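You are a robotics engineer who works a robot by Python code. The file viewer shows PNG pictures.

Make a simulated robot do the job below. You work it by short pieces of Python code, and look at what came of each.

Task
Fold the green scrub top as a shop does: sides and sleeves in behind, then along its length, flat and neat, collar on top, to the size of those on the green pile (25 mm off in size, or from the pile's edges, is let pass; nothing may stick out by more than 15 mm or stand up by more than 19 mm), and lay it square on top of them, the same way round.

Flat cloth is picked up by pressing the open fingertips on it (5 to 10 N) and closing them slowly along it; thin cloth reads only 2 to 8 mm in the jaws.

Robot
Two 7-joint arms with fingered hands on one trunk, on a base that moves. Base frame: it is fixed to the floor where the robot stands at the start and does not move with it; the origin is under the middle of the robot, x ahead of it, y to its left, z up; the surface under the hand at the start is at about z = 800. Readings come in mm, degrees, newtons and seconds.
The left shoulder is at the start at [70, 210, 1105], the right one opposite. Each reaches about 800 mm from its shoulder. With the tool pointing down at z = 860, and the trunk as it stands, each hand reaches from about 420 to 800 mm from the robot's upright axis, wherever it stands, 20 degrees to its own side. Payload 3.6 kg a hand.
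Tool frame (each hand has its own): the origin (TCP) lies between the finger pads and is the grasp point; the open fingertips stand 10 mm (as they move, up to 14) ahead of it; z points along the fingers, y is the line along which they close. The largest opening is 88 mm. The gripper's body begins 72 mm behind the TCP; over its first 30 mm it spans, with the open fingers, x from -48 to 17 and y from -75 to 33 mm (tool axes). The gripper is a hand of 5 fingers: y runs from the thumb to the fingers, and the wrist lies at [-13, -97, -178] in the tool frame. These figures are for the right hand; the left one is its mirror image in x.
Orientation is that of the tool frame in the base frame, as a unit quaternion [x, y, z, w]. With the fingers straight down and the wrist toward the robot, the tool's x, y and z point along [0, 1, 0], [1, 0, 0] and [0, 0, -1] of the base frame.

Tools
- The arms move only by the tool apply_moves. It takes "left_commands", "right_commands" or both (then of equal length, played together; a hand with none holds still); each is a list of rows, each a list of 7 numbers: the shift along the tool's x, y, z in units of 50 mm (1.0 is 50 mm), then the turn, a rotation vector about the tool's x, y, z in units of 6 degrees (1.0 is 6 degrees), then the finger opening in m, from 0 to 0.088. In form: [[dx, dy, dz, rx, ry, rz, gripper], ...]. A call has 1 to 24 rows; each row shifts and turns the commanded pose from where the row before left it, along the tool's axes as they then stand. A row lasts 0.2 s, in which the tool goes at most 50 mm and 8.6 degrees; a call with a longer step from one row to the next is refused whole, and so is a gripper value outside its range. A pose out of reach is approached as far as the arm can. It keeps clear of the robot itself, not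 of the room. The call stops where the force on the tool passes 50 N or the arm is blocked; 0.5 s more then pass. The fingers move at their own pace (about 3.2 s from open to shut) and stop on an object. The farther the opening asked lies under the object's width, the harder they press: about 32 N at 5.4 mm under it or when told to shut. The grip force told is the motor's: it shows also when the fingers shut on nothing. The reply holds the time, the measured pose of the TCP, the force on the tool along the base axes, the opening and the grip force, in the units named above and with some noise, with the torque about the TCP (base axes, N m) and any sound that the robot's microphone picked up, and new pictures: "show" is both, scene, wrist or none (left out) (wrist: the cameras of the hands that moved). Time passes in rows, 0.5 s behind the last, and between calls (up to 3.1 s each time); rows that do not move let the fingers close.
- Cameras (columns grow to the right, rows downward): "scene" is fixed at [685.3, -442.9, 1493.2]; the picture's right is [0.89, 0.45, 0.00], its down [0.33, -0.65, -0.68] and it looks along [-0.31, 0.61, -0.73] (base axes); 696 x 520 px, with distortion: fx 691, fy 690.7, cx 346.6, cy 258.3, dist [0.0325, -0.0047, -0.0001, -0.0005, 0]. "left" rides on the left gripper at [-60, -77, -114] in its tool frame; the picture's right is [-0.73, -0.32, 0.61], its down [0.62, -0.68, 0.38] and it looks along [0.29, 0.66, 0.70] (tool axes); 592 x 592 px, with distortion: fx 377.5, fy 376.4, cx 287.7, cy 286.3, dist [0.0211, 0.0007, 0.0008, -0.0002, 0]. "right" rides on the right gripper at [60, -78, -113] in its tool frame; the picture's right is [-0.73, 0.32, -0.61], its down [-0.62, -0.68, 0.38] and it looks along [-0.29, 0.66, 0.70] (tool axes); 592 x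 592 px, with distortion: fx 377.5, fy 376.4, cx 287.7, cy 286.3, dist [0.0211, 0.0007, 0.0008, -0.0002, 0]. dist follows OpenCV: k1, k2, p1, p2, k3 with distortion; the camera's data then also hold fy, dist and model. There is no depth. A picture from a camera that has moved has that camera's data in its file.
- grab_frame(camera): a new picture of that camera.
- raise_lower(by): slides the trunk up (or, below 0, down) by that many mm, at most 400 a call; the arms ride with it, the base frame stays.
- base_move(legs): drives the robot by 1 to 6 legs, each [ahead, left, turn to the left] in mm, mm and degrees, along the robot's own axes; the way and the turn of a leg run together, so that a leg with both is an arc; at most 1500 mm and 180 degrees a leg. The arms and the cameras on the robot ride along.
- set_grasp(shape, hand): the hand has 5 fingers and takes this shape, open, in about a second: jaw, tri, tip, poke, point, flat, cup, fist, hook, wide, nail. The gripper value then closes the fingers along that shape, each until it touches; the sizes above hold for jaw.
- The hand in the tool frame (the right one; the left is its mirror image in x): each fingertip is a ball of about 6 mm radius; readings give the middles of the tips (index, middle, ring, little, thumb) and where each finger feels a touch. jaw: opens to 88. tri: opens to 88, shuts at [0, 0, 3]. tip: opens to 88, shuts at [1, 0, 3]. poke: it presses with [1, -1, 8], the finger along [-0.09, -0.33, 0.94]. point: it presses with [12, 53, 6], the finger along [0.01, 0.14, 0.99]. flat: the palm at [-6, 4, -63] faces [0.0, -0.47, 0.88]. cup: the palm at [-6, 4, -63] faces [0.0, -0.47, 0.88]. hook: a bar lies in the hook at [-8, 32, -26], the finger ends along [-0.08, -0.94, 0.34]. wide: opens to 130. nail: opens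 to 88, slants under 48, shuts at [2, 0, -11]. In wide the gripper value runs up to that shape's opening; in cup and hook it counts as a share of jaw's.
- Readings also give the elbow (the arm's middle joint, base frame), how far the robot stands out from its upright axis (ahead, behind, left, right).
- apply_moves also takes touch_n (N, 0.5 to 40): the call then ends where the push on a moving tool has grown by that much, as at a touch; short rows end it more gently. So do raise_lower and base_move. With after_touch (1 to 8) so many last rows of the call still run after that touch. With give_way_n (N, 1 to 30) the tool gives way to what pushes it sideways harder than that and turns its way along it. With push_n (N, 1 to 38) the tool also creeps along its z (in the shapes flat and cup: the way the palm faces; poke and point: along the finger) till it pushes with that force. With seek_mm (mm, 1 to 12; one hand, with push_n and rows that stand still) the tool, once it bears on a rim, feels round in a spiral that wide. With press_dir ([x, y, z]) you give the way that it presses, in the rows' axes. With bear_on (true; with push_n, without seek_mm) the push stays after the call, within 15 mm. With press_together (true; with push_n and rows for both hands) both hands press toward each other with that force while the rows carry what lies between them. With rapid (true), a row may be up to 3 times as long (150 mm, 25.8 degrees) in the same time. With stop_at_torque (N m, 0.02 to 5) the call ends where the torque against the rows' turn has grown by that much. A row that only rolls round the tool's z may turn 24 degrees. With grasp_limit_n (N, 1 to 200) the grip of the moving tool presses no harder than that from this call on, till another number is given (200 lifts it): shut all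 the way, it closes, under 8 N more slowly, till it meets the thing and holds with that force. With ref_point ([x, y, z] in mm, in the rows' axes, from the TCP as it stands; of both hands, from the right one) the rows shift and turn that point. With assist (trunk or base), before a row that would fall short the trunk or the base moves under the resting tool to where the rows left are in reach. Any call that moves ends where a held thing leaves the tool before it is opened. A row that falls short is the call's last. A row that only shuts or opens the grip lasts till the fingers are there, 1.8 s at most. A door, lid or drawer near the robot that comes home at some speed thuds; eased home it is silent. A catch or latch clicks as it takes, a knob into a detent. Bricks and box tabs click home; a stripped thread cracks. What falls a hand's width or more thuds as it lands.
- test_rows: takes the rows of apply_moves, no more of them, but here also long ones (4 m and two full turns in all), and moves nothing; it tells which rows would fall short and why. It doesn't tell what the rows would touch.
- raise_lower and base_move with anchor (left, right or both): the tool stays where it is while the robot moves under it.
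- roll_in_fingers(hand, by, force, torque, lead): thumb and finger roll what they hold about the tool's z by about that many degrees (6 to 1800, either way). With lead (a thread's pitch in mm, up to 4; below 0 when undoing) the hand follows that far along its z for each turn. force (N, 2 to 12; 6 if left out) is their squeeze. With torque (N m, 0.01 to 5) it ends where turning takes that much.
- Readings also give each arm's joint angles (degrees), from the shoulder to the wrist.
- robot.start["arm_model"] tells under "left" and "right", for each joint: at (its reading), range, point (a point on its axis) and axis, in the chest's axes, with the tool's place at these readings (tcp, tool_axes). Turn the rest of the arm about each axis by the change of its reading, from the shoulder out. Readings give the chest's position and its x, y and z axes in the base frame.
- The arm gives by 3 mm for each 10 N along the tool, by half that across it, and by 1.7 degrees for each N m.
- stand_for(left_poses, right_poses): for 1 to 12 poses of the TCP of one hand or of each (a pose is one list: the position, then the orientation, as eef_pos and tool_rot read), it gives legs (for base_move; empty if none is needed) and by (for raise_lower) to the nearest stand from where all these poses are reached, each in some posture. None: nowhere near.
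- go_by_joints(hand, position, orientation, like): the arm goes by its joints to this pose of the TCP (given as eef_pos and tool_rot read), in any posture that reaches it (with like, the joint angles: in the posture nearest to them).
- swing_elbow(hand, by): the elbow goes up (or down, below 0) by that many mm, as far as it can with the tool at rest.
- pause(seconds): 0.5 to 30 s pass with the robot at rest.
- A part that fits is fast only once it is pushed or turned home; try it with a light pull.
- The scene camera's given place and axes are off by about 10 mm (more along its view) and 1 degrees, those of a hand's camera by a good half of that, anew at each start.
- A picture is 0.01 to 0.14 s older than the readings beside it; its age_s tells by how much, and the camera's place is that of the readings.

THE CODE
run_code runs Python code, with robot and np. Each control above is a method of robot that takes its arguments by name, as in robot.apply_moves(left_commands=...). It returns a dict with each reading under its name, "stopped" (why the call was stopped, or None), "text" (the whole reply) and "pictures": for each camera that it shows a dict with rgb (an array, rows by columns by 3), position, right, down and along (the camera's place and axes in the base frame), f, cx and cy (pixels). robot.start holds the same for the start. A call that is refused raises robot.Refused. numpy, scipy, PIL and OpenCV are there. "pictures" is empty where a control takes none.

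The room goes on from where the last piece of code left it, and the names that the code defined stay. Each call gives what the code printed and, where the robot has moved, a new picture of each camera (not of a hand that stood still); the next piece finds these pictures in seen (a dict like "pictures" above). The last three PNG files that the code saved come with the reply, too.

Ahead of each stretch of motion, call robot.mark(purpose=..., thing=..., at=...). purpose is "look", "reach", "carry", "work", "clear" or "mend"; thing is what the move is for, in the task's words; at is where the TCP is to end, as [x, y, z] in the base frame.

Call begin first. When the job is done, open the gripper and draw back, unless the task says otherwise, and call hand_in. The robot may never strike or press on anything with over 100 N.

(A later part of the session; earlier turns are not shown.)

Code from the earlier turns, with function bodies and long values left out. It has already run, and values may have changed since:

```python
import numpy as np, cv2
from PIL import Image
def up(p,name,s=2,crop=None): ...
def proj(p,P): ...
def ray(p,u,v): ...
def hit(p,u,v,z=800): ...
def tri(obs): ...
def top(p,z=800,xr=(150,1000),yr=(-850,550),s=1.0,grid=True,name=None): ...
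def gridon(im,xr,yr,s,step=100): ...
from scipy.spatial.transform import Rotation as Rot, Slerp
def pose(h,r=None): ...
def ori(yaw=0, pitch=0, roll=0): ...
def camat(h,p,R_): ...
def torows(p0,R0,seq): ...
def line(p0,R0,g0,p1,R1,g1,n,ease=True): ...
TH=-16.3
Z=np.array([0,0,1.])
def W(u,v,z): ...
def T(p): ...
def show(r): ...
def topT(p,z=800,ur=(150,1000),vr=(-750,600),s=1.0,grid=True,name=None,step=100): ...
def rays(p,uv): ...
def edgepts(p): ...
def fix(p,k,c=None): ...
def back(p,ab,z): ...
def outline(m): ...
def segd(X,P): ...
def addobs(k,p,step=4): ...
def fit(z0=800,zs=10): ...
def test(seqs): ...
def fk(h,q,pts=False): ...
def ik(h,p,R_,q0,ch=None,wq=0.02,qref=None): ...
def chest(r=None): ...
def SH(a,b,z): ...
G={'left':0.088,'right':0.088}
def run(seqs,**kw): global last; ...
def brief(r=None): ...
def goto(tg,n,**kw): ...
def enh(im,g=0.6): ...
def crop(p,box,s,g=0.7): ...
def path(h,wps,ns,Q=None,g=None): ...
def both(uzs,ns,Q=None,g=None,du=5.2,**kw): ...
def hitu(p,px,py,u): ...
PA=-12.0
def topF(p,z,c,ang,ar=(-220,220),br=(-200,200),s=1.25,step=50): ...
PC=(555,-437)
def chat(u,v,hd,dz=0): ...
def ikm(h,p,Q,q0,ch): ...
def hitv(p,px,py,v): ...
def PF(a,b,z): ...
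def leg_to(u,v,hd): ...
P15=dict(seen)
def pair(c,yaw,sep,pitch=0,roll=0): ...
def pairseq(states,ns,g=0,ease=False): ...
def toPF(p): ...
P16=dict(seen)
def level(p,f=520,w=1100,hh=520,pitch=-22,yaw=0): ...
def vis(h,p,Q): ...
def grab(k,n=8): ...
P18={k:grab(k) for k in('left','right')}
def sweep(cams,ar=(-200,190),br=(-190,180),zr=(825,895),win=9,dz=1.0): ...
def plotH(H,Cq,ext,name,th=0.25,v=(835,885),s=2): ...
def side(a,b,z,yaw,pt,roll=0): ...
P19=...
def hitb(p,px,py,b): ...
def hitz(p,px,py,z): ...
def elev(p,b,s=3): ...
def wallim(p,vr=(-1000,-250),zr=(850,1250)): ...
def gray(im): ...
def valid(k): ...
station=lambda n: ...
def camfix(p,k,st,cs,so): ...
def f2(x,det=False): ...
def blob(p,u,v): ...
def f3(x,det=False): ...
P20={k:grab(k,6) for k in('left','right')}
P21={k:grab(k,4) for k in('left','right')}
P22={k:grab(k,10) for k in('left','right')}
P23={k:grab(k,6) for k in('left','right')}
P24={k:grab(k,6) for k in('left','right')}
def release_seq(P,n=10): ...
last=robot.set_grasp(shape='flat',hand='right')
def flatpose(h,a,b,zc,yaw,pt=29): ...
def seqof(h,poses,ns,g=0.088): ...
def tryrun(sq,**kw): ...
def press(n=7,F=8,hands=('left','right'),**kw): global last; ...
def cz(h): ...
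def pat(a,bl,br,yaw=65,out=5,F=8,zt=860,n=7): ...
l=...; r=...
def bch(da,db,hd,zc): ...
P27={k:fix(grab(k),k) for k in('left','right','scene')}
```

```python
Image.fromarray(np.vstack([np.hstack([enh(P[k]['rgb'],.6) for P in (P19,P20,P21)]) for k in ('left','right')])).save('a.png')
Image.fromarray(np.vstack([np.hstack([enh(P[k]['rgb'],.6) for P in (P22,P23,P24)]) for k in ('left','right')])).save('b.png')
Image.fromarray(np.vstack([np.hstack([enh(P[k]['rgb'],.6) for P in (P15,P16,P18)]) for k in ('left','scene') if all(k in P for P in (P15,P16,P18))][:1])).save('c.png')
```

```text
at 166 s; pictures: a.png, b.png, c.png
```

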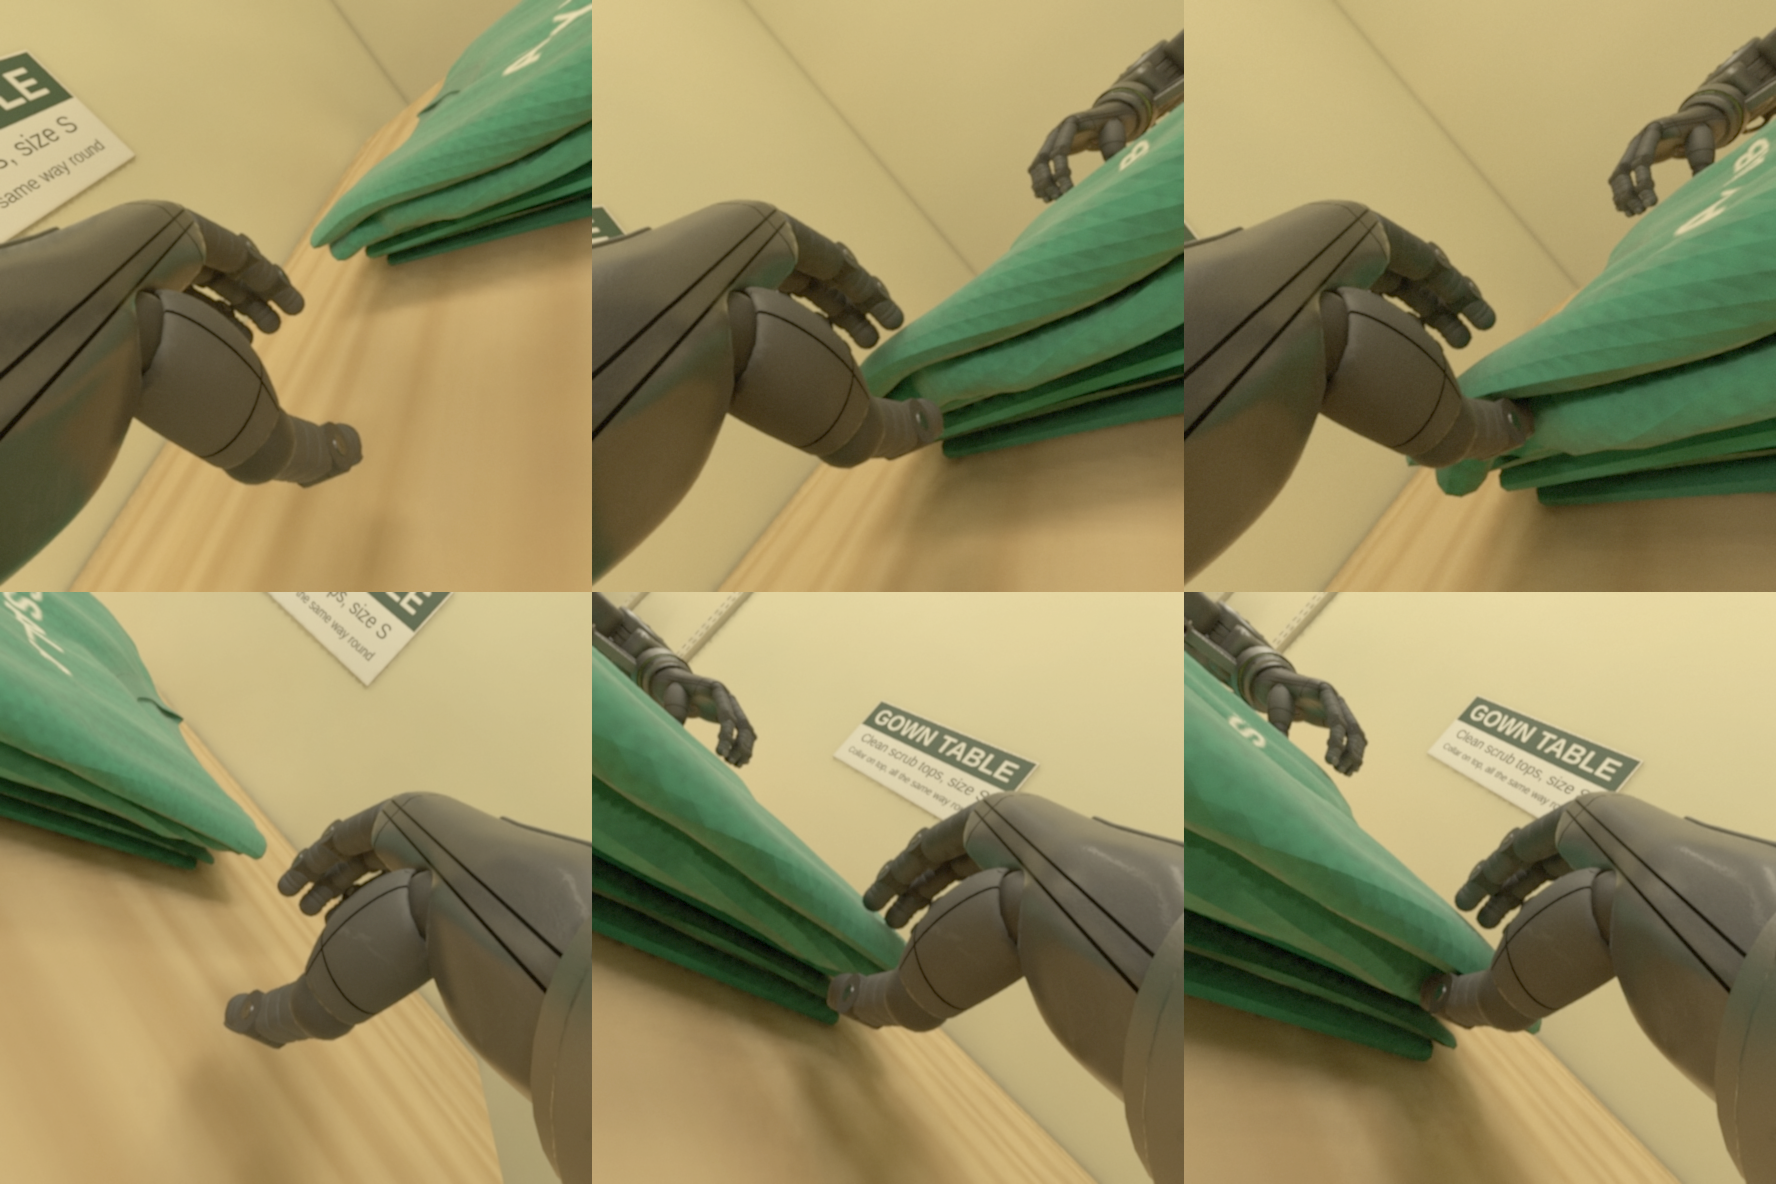

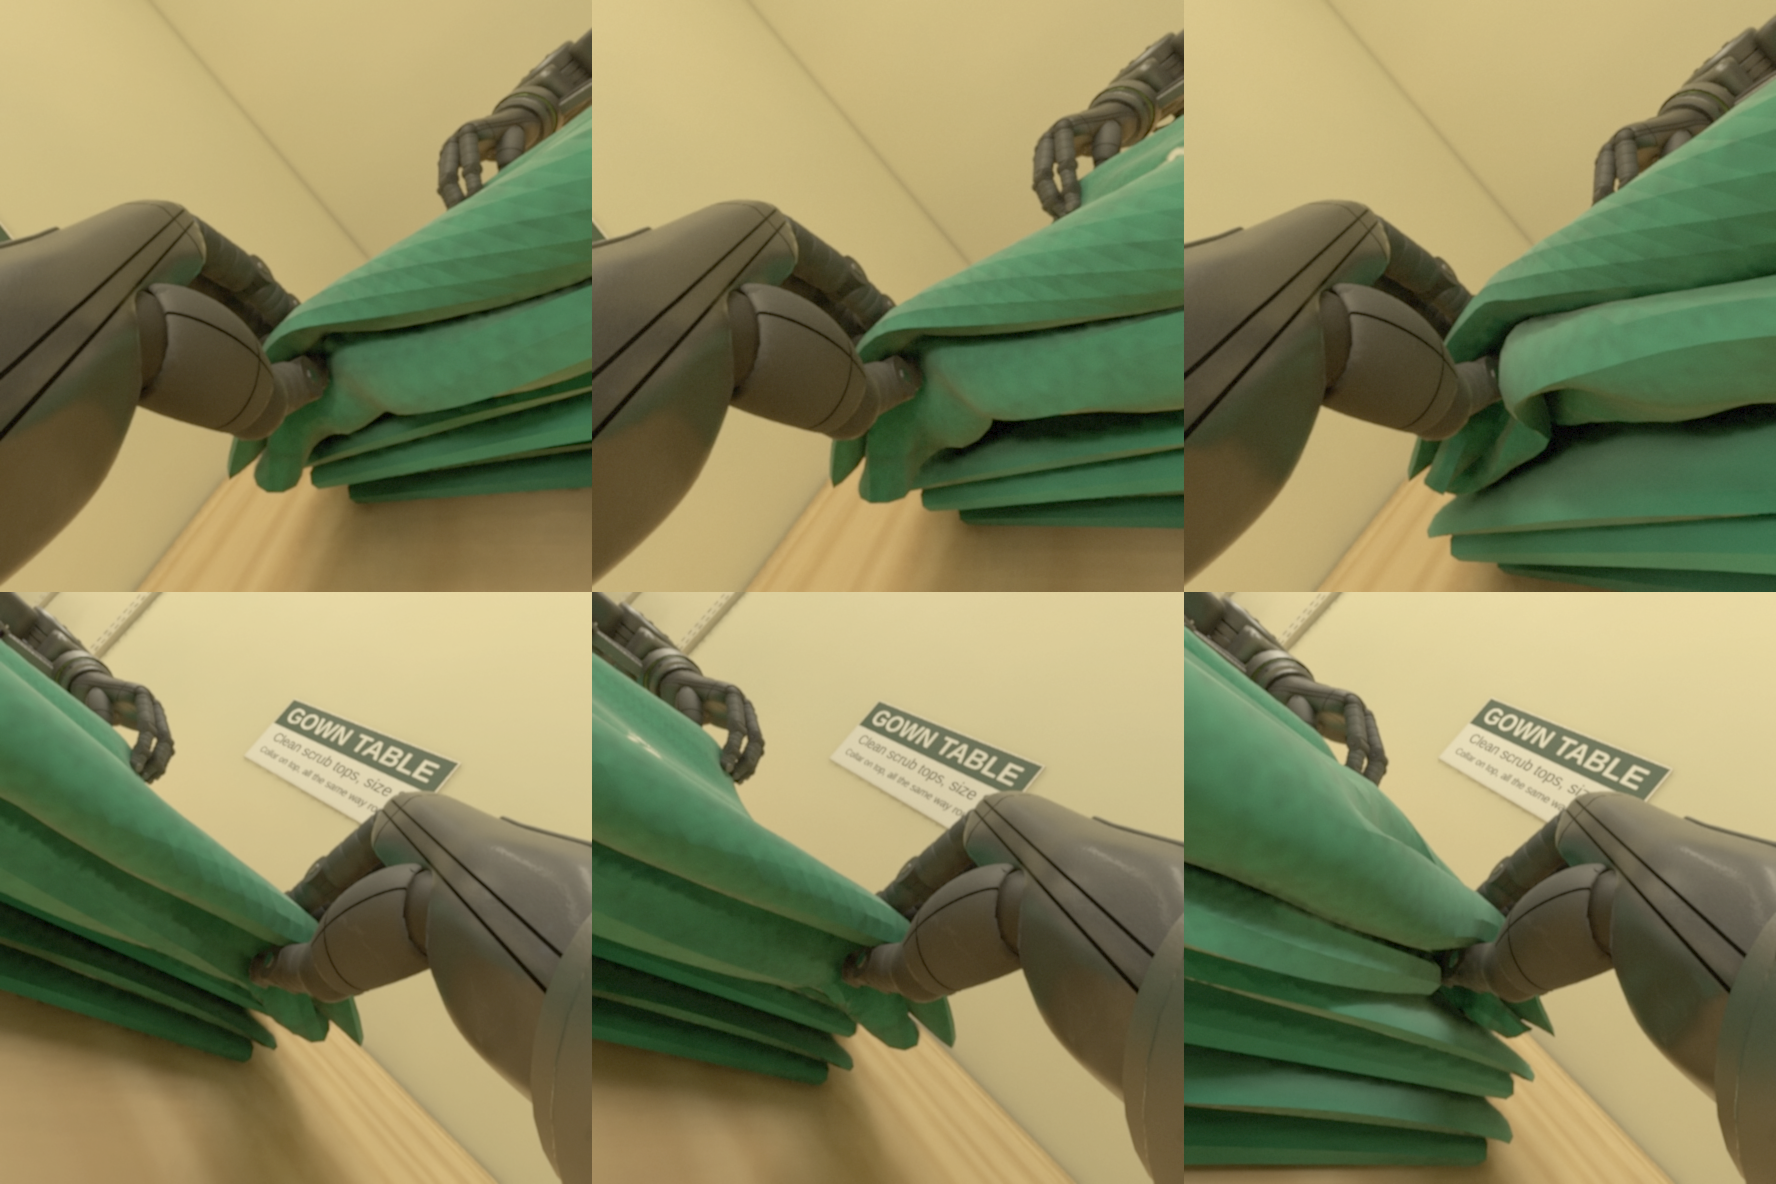

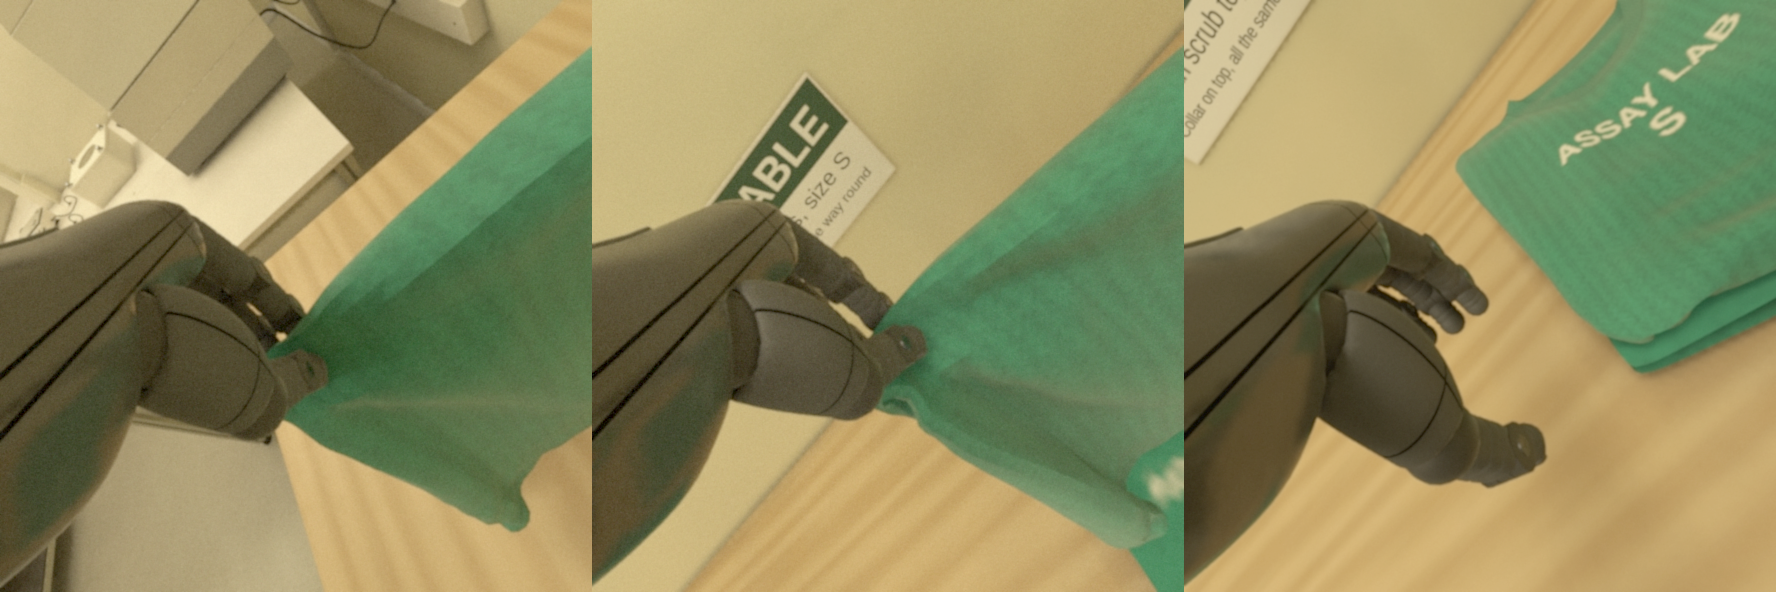

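```python
def OP(yaw,pt=0,roll=0): return ori(TH+PA+yaw,pt,roll)
qL=last['left_joint angles']; qR=last['right_joint angles']
def chain(h,poses,q0,ch,n=4):
    q=np.array(q0,float); out=[]; p0,A=fk(h,q); p0=ch[0]+ch[1]@p0; Q0=Rot.from_matrix(ch[1]@A)
    for p,Q in poses:
        worst=0;mg=99
        for pp,QQ,_ in line(p0,Q0,0,p,Q,0,n,ease=False):
            q,e,m=ikm(h,pp,QQ,q,ch); worst=max(worst,e); mg=min(mg,m)
        el=ch[0]+ch[1]@fk(h,q,True)[2][3]
        out.append((np.round(q).astype(int).tolist(),round(worst,1),round(mg),int(el[2]))); p0,Q0=p,Q
    return out
for da,db,hd,zc in [(0,0,0,1157),(0,100,0,1157),(30,130,0,1157),(50,100,12,1157),(30,130,0,1250)]:
    ch,t=bch(da,db,hd,zc); print(da,db,hd,zc,np.round(t[:2]))
    for yaw,pt in[(70,-25),(85,-30)]:
        print(' R',yaw,pt,chain('right',[(PF(130,150,900),OP(yaw,pt)),(PF(128,130,850),OP(yaw,pt)),(PF(90,20,1000),OP(50,0))],qR,ch))
    for yaw,pt in[(-60,45),(-80,35)]:
        print(' L',yaw,pt,chain('left',[(PF(70,230,870),OP(yaw,pt)),(PF(95,130,850),OP(yaw,pt))],qL,ch))
```

```text
0 0 0 1157 [  34. -331.]
 R 70 -25 [([83, -22, -90, 15, 91, -59, -34], np.float64(64.2), 1, 1126), ([78, -22, -90, 12, 89, -56, -37], np.float64(63.1), 1, 1103), ([95, 17, -95, 69, 94, -51, 3], np.float64(30.2), 2, 1182)]
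 R 85 -30 [([84, -22, -90, 17, 90, -62, -47], np.float64(73.9), 1, 1127), ([79, -22, -90, 14, 87, -59, -50], np.float64(72.7), 1, 1104), ([96, 17, -96, 69, 95, -51, 3], np.float64(37.8), 2, 1185)]
 L -60 45 [([33, 38, -24, 62, 126, -60, -89], np.float64(0.0), 21, 962), ([37, 28, -32, 61, 123, -50, -88], np.float64(0.0), 25, 949)]
 L -80 35 [([61, 35, -63, 34, 143, -80, -102], np.float64(0.1), 1, 1040), ([62, 24, -65, 31, 142, -72, -101], np.float64(0.0), 3, 1030)]
0 100 0 1157 [  54. -233.]
 R 70 -25 [([84, -17, -90, 11, 95, -67, -43], np.float64(34.6), 6, 1128), ([79, -15, -91, 11, 94, -64, -46], np.float64(33.8), 6, 1104), ([100, 31, -103, 77, 104, -48, -7], np.float64(5.7), 9, 1199)]
 R 85 -30 [([84, -18, -91, 11, 93, -70, -57], np.float64(42.8), 5, 1129), ([80, -17, -92, 11, 92, -67, -59], np.float64(42.0), 5, 1105), ([104, 30, -109, 77, 110, -45, -8], np.float64(12.5), 9, 1214)]
 L -60 45 [([28, 24, -15, 74, 104, -55, -76], np.float64(0.0), 22, 919), ([33, 12, -21, 65, 98, -48, -78], np.float64(0.0), 28, 918)]
 L -80 35 [([57, 34, -61, 53, 138, -64, -92], np.float64(0.0), 17, 1021), ([61, 18, -67, 39, 140, -59, -95], np.float64(0.0), 19, 1020)]
30 130 0 1157 [  90. -210.]
 R 70 -25 [([85, -15, -97, 11, 103, -73, -45], np.float64(9.2), 8, 1129), ([81, -14, -109, 11, 113, -68, -48], np.float64(8.6), 8, 1103), ([111, 36, -118, 87, 113, -39, -8], np.float64(0.0), 24, 1238)]
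 R 85 -30 [([85, -17, -97, 11, 100, -76, -58], np.float64(17.2), 5, 1129), ([81, -15, -105, 11, 106, -72, -60], np.float64(16.5), 6, 1104), ([113, 35, -122, 87, 117, -37, -9], np.float64(0.0), 19, 1249)]
 L -60 45 [([22, 25, -17, 84, 100, -50, -71], np.float64(0.0), 20, 905), ([28, 13, -24, 75, 93, -43, -72], np.float64(0.0), 33, 902)]
 L -80 35 [([47, 35, -49, 68, 125, -60, -82], np.float64(0.0), 21, 990), ([52, 21, -56, 56, 124, -53, -84], np.float64(0.0), 24, 989)]
50 100 12 1157 [ 103. -244.]
 R 70 -25 [([97, 10, -121, 52, 120, -61, -23], np.float64(0.0), 14, 1181), ([93, 12, -122, 54, 117, -56, -24], np.float64(0.0), 22, 1156), ([117, 54, -122, 105, 97, -41, 10], np.float64(0.0), 25, 1235)]
 R 85 -30 [([97, 4, -124, 44, 125, -67, -41], np.float64(0.0), 14, 1177), ([92, 7, -124, 47, 121, -62, -41], np.float64(0.0), 16, 1151), ([117, 54, -122, 105, 97, -41, 10], np.float64(0.0), 25, 1235)]
 L -60 45 [([30, 17, -25, 76, 101, -55, -75], np.float64(0.0), 20, 913), ([33, 5, -31, 67, 95, -48, -77], np.float64(0.0), 28, 913)]
 L -80 35 [([58, 24, -66, 56, 134, -63, -90], np.float64(0.0), 18, 1014), ([61, 8, -74, 43, 139, -57, -94], np.float64(0.0), 21, 1018)]
30 130 0 1250 [  90. -210.]
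 R 70 -25 [([75, -15, -87, 11, 89, -63, -46], np.float64(19.4), 8, 1175), ([70, -13, -88, 11, 89, -58, -48], np.float64(23.3), 9, 1150), ([84, 39, -94, 86, 88, -45, -4], np.float64(0.0), 22, 1220)]
 R 85 -30 [([75, -16, -91, 11, 89, -66, -59], np.float64(27.2), 7, 1176), ([70, -14, -91, 11, 89, -61, -61], np.float64(30.6), 7, 1152), ([87, 39, -98, 86, 90, -43, -4], np.float64(0.3), 14, 1231)]
 L -60 45 [([21, 17, -13, 66, 104, -55, -91], np.float64(0.0), 21, 983), ([28, 4, -17, 53, 101, -49, -98], np.float64(0.0), 27, 991)]
 L -80 35 [([45, 27, -52, 48, 130, -63, -100], np.float64(0.0), 18, 1061), ([54, 8, -64, 23, 140, -61, -110], np.float64(0.1), 20, 1079)]
at 166 s; pictures: none, as the robot has not moved
```

```python
robot.mark(purpose='mend',thing='green scrub top, too wide at the shoulders',at=PF(130,135,850).tolist())
last=robot.base_move(legs=[leg_to(98,-220,0)])
last=robot.set_grasp(shape='jaw',hand='left'); last=robot.set_grasp(shape='jaw',hand='right')
G['left']=G['right']=0.088
brief(); bx,by,bh=last['robot x, y, heading']; print(T(np.array([bx,by,0])),bh-TH)
for h in('left','right'): print(toPF(pose(h)[0]))
```

```text
left [511.7  55.5 997.1] F [-0.2, -0.4, -0.4] w 88.0 gf 0.0 q [-1.0, 79.1, 8.7, 129.5, 91.8, -61.2, -7.8]
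right [ 511.4 -481.7  999.1] F [-0.2, 0.2, -0.2] w 82.4 gf 0.0 q [2.6, 79.7, 5.3, 130.2, 91.3, -61.1, -6.0]
t 170.1 chest [38.1, -236.2, 1157.7] stopped None
   left_fingertips: [[-4.6, 50.6, 2.1], [8.9, 50.7, 2.7], [23.2, 50.9, 0.3], [37.0, 48.1, -15.6], [0.0, -50.4, 1.1]]
   right_fingertips: [[5.4, 50.4, 2.8], [-9.0, 50.9, 3.1], [-22.8, 53.5, -0.2], [-37.4, 50.8, -18.0], [8.1, -43.2, 3.8]]
[ 100.9 -216.     0. ] 0.3000000000000007
[-144.8  472.8  997.1]
[-33.4 -52.8 999.1]
at 170 s; pictures: scene, right, left
```

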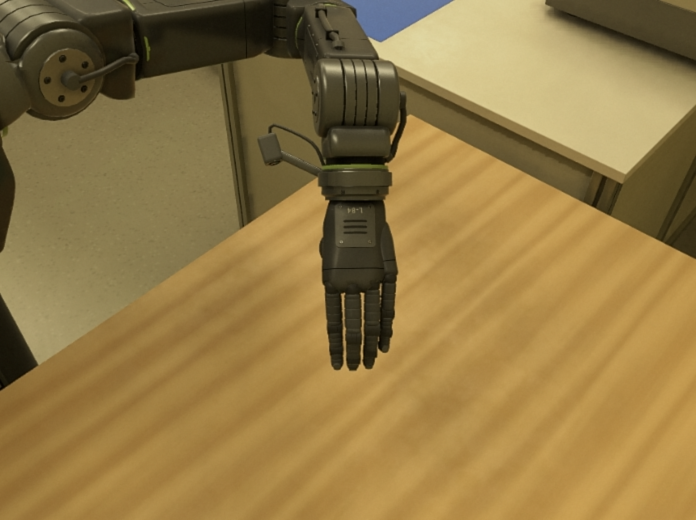

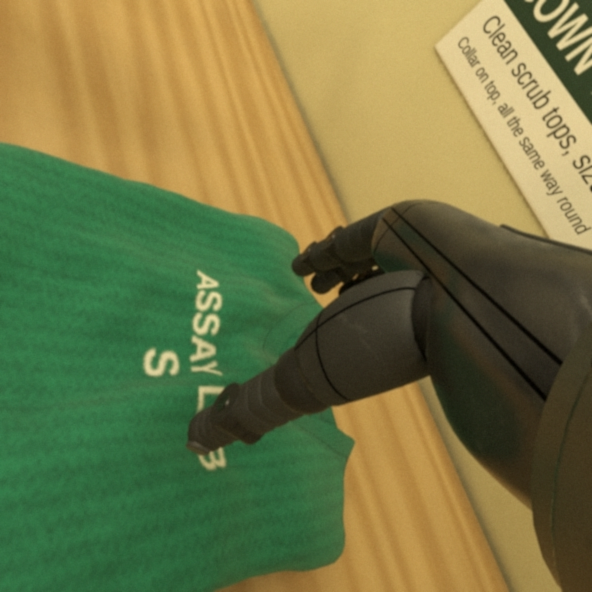

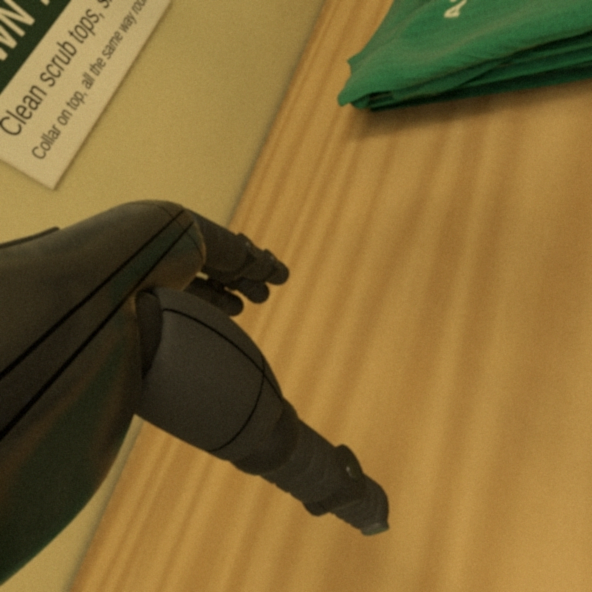

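```python
P28={k:fix(grab(k),k) for k in('left','right')}
for p,Q in[(PF(40,270,880),OP(-60,45)),(PF(30,250,880),OP(-50,45)),(PF(20,250,870),OP(-45,50))]:
    c=camat('left',p,Q); print(np.round(toPF(c['position'])),np.round(proj(c,np.array([PF(143,150,850),PF(120,148,840)]))))
Image.fromarray(np.hstack([topF(P28['right'],855,PC,PA,(-100,240),(-200,240),1.6),topF(P28['left'],845,PC,PA,(-100,240),(-200,240),1.6)])).save('a.png')
Image.fromarray(crop(P28['left'],(320,40,470,140),8,0.5)).save('b.png')
```

```text
[-79. 358. 906.] [[327. 331.]
 [354. 329.]]
[-103.  316.  906.] [[332. 329.]
 [359. 329.]]
[-119.  305.  884.] [[342. 325.]
 [366. 326.]]
at 170 s; pictures: a.png, b.png
```

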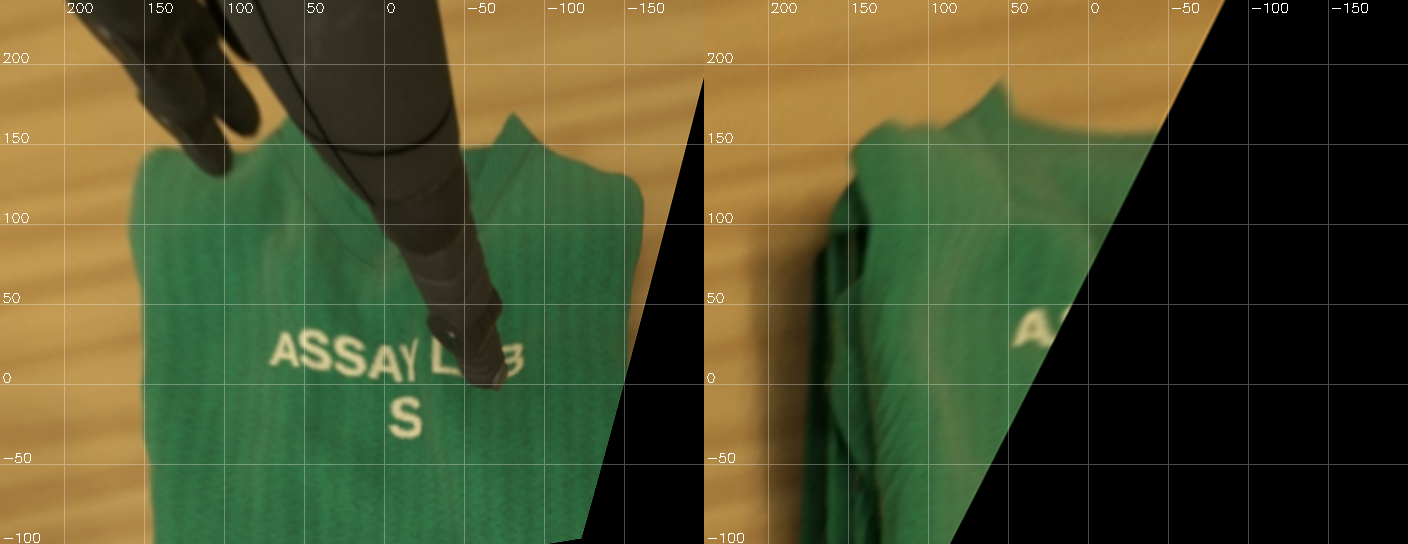

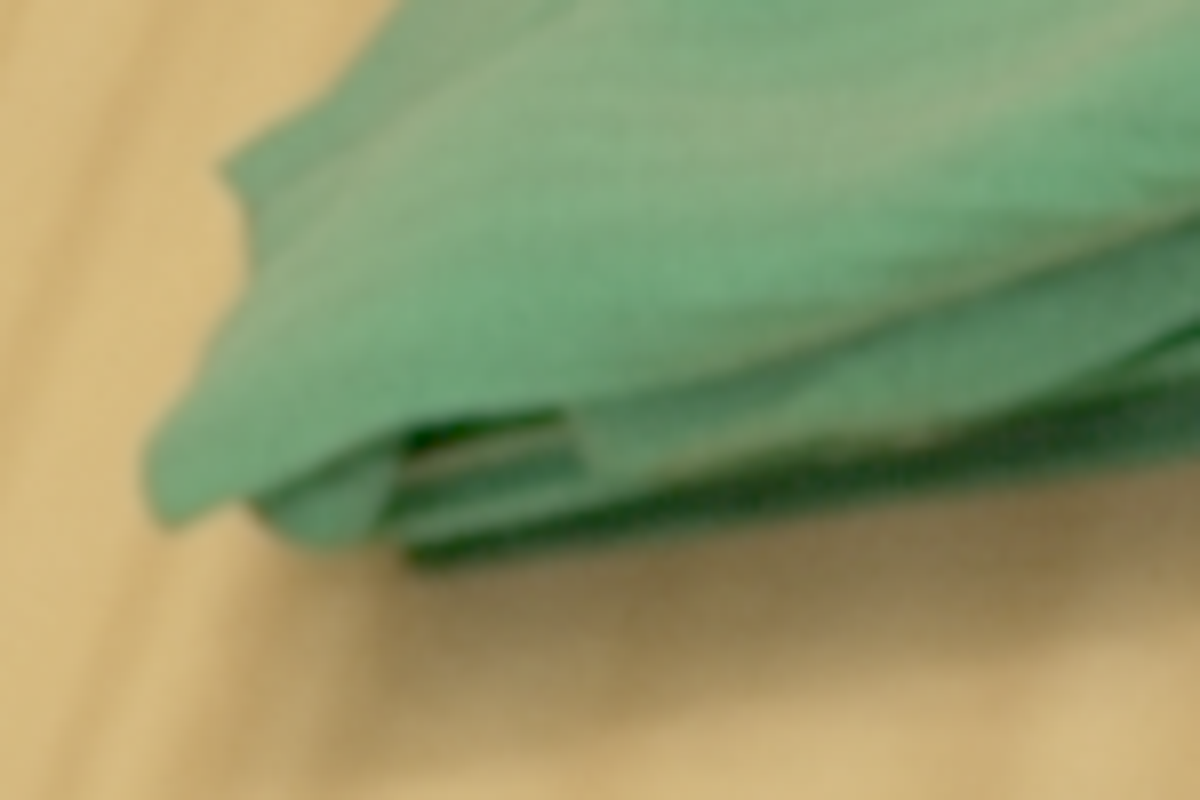

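```python
for nm,a,b in[('upper tip',(341.3,105.6),(248.8,278.8)),('upper end',(338,98),(245,267)),('hem',(361.3,108.5),(270,281.2)),('notch',(391.3,91),(300,275.5)),('notch lo',(395,99.5),(304,280))]:
    X,e=tri([(P28['left'],*a),(P27['left'],*b)]); print(nm,np.round(toPF(X)),np.round(e,1))
sq={'left':line(*pose('left'),.088,PF(30,255,880),OP(-50,45),.05,14),'right':line(*pose('right'),.088,PF(132,160,900),OP(80,-25),.05,14)}
test(sq)
```

```text
upper tip [135. 155. 850.] [0. 0.]
upper end [152. 138. 850.] [0.2 0.2]
hem [113. 151. 836.] [0.2 0.2]
notch [ 57. 150. 849.] [2.1 2.1]
notch lo [ 60. 149. 836.] [0.9 0.9]
every row is in reach
left fingertips at the last pose, as now bent (base frame): [[559.0, -402.0, 914.0], [573.0, -400.0, 913.0], [586.0, -395.0, 916.0], [596.0, -380.0, 925.0], [549.0, -331.0, 844.0]]
right fingertips at the last pose, as now bent (base frame): [[626.0, -459.0, 876.0], [637.0, -467.0, 875.0], [651.0, -472.0, 877.0], [663.0, -479.0, 894.0], [571.0, -524.0, 915.0]]
at 170 s; pictures: scene
```

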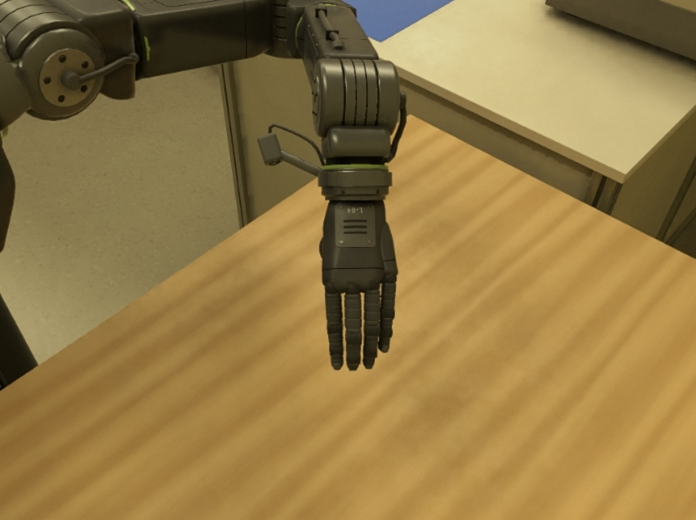

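```python
def tips(h,r=None):
    r=r or last; p,Q=pose(h,r); return p+Q.apply(np.array(r[h+'_fingertips']))
QR=OP(80,-28)
def tcp_for_index(h,pt,Q,g): 
    sg=1 if h=='right' else -1
    return pt-Q.apply([5*sg,g*500+6,3])
p1=tcp_for_index('right',PF(131,185,880),QR,.056); p2=tcp_for_index('right',PF(131,166,832),QR,.056)
print(toPF(p1),toPF(p2),toPF(p2+QR.apply([0,-34,2])))
sr=line(*pose('right'),.088,p1,QR,.056,14)+line(p1,QR,.056,p2,QR,.056,5)
sl=line(*pose('left'),.088,PF(30,262,880),OP(-50,45),.05,19)
robot.mark(purpose='mend',thing='shoulder corner of the green scrub top',at=p2.tolist())
tryrun({'left':sl,'right':sr}); brief(); print(np.round([toPF(t) for t in tips('right')]))
```

```text
[131.  156.  898.6] [131.  137.  850.6] [125.6 106.5 864.8]
left [ 638.2 -187.2  880.4] F [-2.4, -0.6, -2.6] w 49.2 gf 0.0 q [20.6, 26.2, -28.8, 95.8, 94.3, -38.2, -60.5]
right [ 711.6 -330.2  850.4] F [-0.6, -0.4, 0.6] w 58.0 gf 0.1 q [82.0, 15.7, -96.8, 51.1, 94.8, -70.3, -33.3]
t 174.4 chest [40.2, -236.7, 1160.7] stopped None
   left_fingertips: [[-5.8, 30.1, 3.9], [9.0, 30.9, 2.8], [23.5, 32.8, 0.3], [35.7, 33.5, -9.9], [0.0, -30.6, 1.6]]
   right_fingertips: [[5.4, 33.9, 4.0], [-9.2, 33.0, 2.9], [-23.1, 34.8, -0.1], [-35.4, 35.2, -9.1], [-0.1, -34.1, 2.8]]
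   left joints allow a turn about the tool's z of: [160.0, -70.0]
   right joints allow a turn about the tool's z of: [110.0, -20.0]
[[131. 166. 831.]
 [145. 163. 832.]
 [159. 163. 834.]
 [172. 166. 842.]
 [126. 106. 864.]]
at 174 s; pictures: scene, right, left
```

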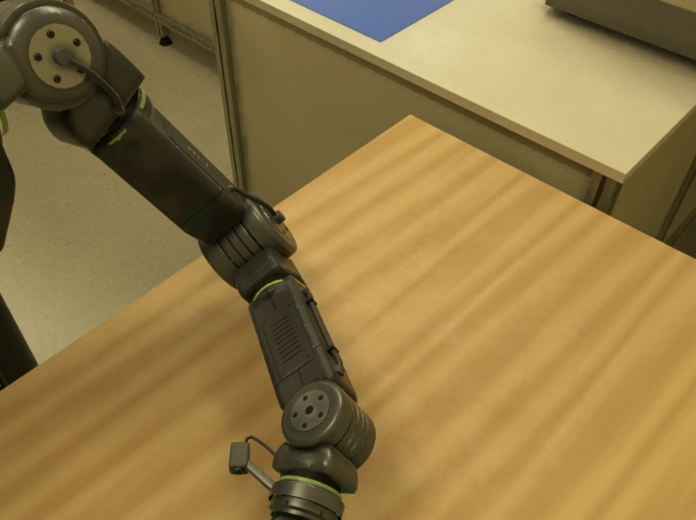

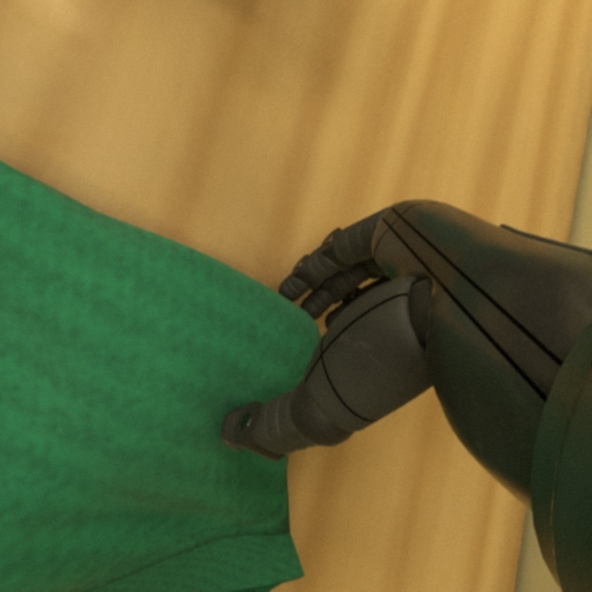

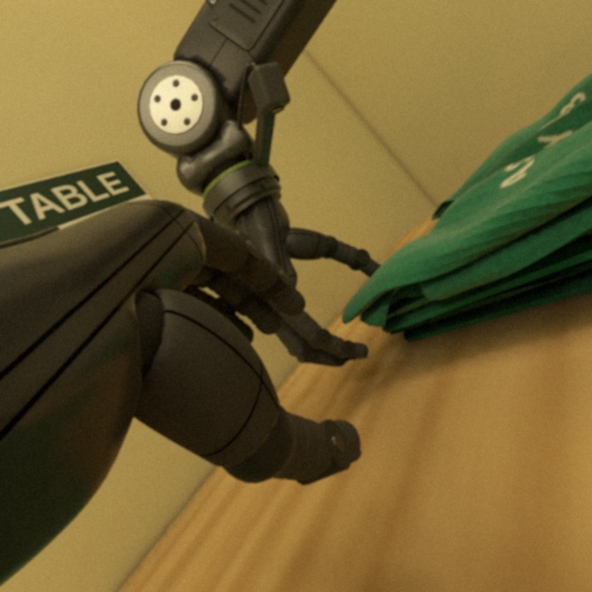

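```python
P29={k:fix(grab(k),k) for k in('left','right')}
def lookat(p,X,f=2000,w=1000,hh=700,g=.6):
    al=X-p['position']; al/=np.linalg.norm(al); rt=np.cross(al,Z); rt/=np.linalg.norm(rt); dn=np.cross(al,rt)
    A,B=np.meshgrid((np.arange(w)-w/2)/f,(np.arange(hh)-hh/2)/f)
    uv=np.nan_to_num(proj(p,p['position']+100*(A[...,None]*rt+B[...,None]*dn+al)),nan=-10).astype(np.float32)
    return dict(rgb=cv2.remap(enh(p['rgb'],g),uv[...,0],uv[...,1],cv2.INTER_CUBIC),position=p['position'],right=rt,down=dn,along=al,f=f,fy=f,cx=w/2,cy=hh/2,dist=np.zeros(5))
def dots(v,pts,col=(255,0,0)):
    for q in proj(v,np.array(pts)):
        if np.isfinite(q).all(): cv2.circle(v['rgb'],(int(q[0]),int(q[1])),3,col,-1)
    return v
L=lookat(P29['left'],PF(130,150,845),2000); dots(L,tips('right')); Image.fromarray(L['rgb']).save('a.png')
Image.fromarray(topF(P29['right'],853,PC,PA,(40,200),(60,220),4,step=20)).save('b.png')
```

```text
at 174 s; pictures: a.png, b.png
```

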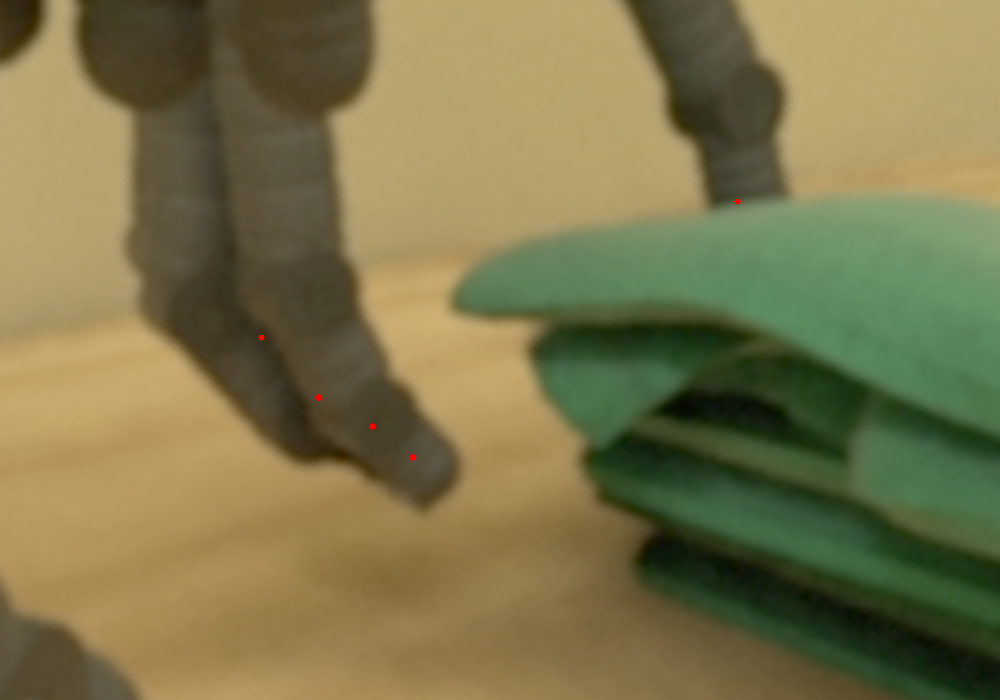

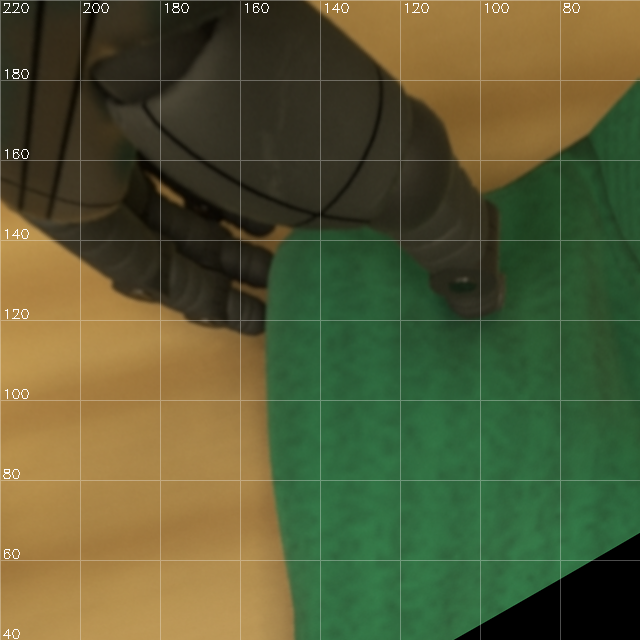

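```python
QR2=OP(78,-42)
wp=[(PF(132,156,832),OP(79,-37)),(PF(132,140,837),QR2),(PF(131,136,858),QR2),(PF(120,130,867),QR2)]
sr=seqof('right',[(tcp_for_index('right',p,Q,.056),Q) for p,Q in wp],[2,3,3,3],.056)
tryrun({'right':sr}); brief(); print(np.round([toPF(t) for t in tips('right')]))
P30={k:fix(grab(k),k) for k in('left','right')}
L=lookat(P30['left'],PF(130,150,855),2000); dots(L,tips('right')); Image.fromarray(L['rgb']).save('a.png')
```

```text
left [ 638.6 -187.2  880.5] F [-2.4, -1.3, -2.9] w 49.6 gf 0.2 q [21.0, 26.4, -28.9, 96.3, 93.8, -38.1, -59.5]
right [ 694.7 -357.8  891.7] F [0.2, -0.2, 0.2] w 58.4 gf 0.0 q [93.3, 12.0, -114.3, 51.4, 104.9, -78.1, -29.5]
t 177.1 chest [40.2, -236.4, 1157.5] stopped None
   left_fingertips: [[-5.8, 30.1, 3.9], [9.0, 30.9, 2.8], [23.5, 32.8, 0.3], [35.7, 33.5, -9.9], [0.0, -30.6, 1.6]]
   right_fingertips: [[5.4, 33.9, 4.0], [-9.2, 33.0, 2.9], [-23.1, 34.8, -0.1], [-35.4, 35.2, -9.1], [-0.1, -34.1, 2.8]]
   right joints allow a turn about the tool's z of: [90.0, -10.0]
[[120. 130. 866.]
 [134. 127. 867.]
 [148. 127. 868.]
 [161. 131. 875.]
 [115.  80. 913.]]
at 177 s; pictures: scene, right, a.png
```

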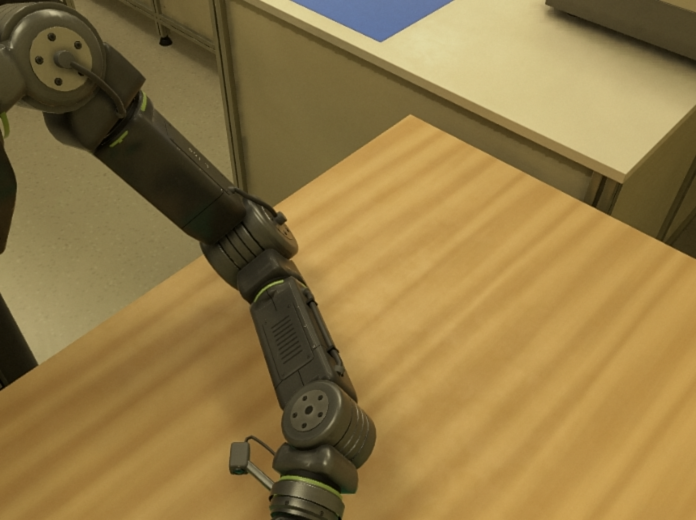

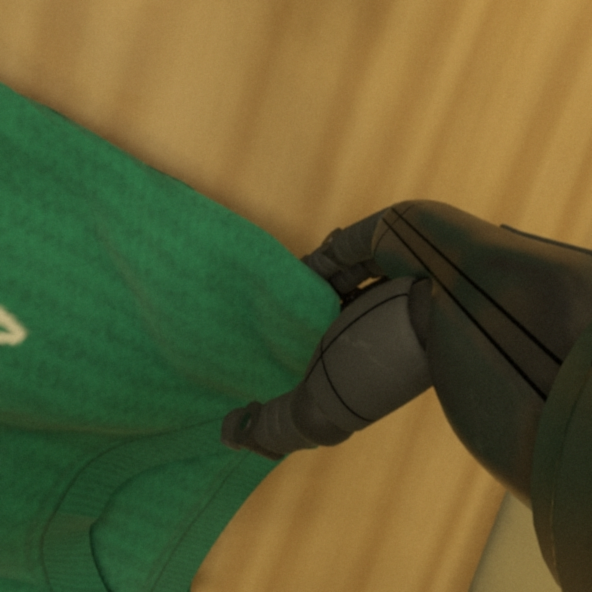

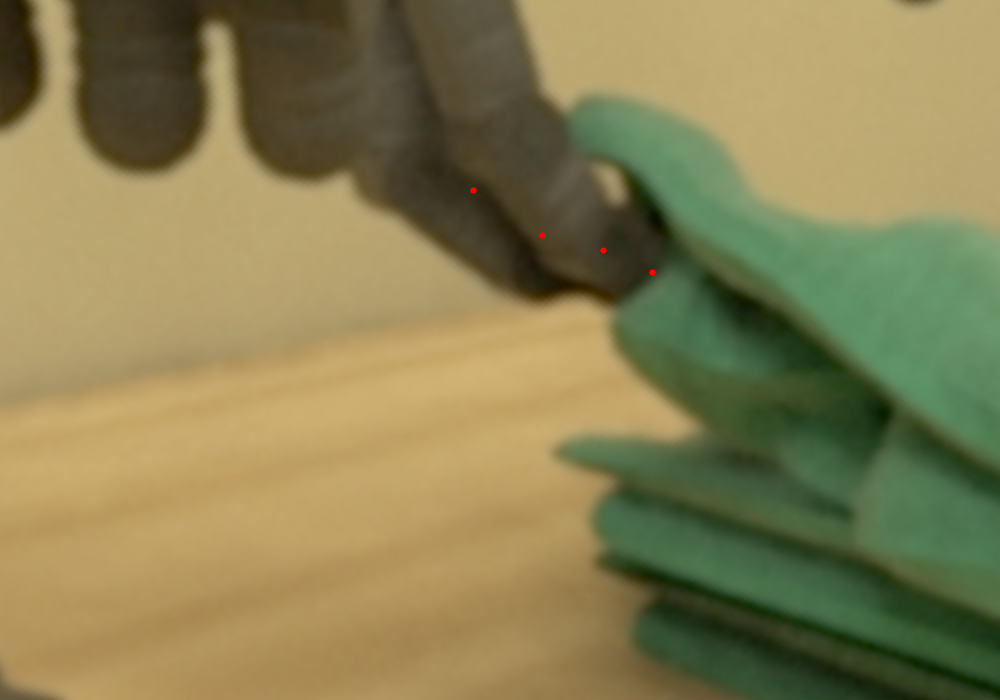

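```python
P30={k:fix(grab(k,24),k) for k in('left','right')}
def sharp(im,s=2.5,a=1.2): 
    f=im.astype(np.float32); return np.clip(f+a*(f-cv2.GaussianBlur(f,(0,0),s)),0,255).astype(np.uint8)
L=lookat(P30['left'],PF(118,130,862),3000,g=.5); Image.fromarray(sharp(L['rgb'],8)).save('a.png')
Image.fromarray(topF(P30['right'],875,PC,PA,(40,200),(40,200),4,step=20)).save('b.png')
print(last['text'])
```

```text
time: 177.1
left_eef_pos: [560.4, -358.9, 880.5]
left_tool_rot: [0.919, 0.093, 0.037, 0.381]
left_contact_force: [-2.4, -1.3, -2.9]
left_torque: [-0.4, -0.13, 0.24]
left_width: 49.6
left_gripper_force: 0.2
left_shape: jaw
left_fingertips: [[-5.8, 30.1, 3.9], [9.0, 30.9, 2.8], [23.5, 32.8, 0.3], [35.7, 33.5, -9.9], [0.0, -30.6, 1.6]]
left_joint angles: [21.0, 26.4, -28.9, 96.3, 93.8, -38.1, -59.5]
left_elbow: [316.0, 31.0, 904.0]
right_eef_pos: [566.4, -538.4, 891.7]
right_tool_rot: [0.319, 0.877, -0.339, -0.122]
right_contact_force: [0.2, -0.2, 0.2]
right_torque: [0.0, -0.04, -0.06]
right_width: 58.4
right_gripper_force: 0.0
right_shape: jaw
right_fingertips: [[5.4, 33.9, 4.0], [-9.2, 33.0, 2.9], [-23.1, 34.8, -0.1], [-35.4, 35.2, -9.1], [-0.1, -34.1, 2.8]]
right_joint angles: [93.3, 12.0, -114.3, 51.4, 104.9, -78.1, -29.5]
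right_elbow: [328.0, -579.0, 1163.0]
right joints allow a turn about the tool's z of: [90.0, -10.0]
trunk travel left (down, up): [-694.0, 246.0]
robot x, y, heading: [36.2, -235.6, -16.0]
stands out: [680.0, 270.0, 410.0, 320.0]
chest position: [40.2, -236.4, 1157.5]
chest axes: [[0.9601, -0.2797, -0.0033], [0.2797, 0.9601, -0.0004], [0.0033, -0.0006, 1.0]]
at 177 s; pictures: a.png, b.png
```

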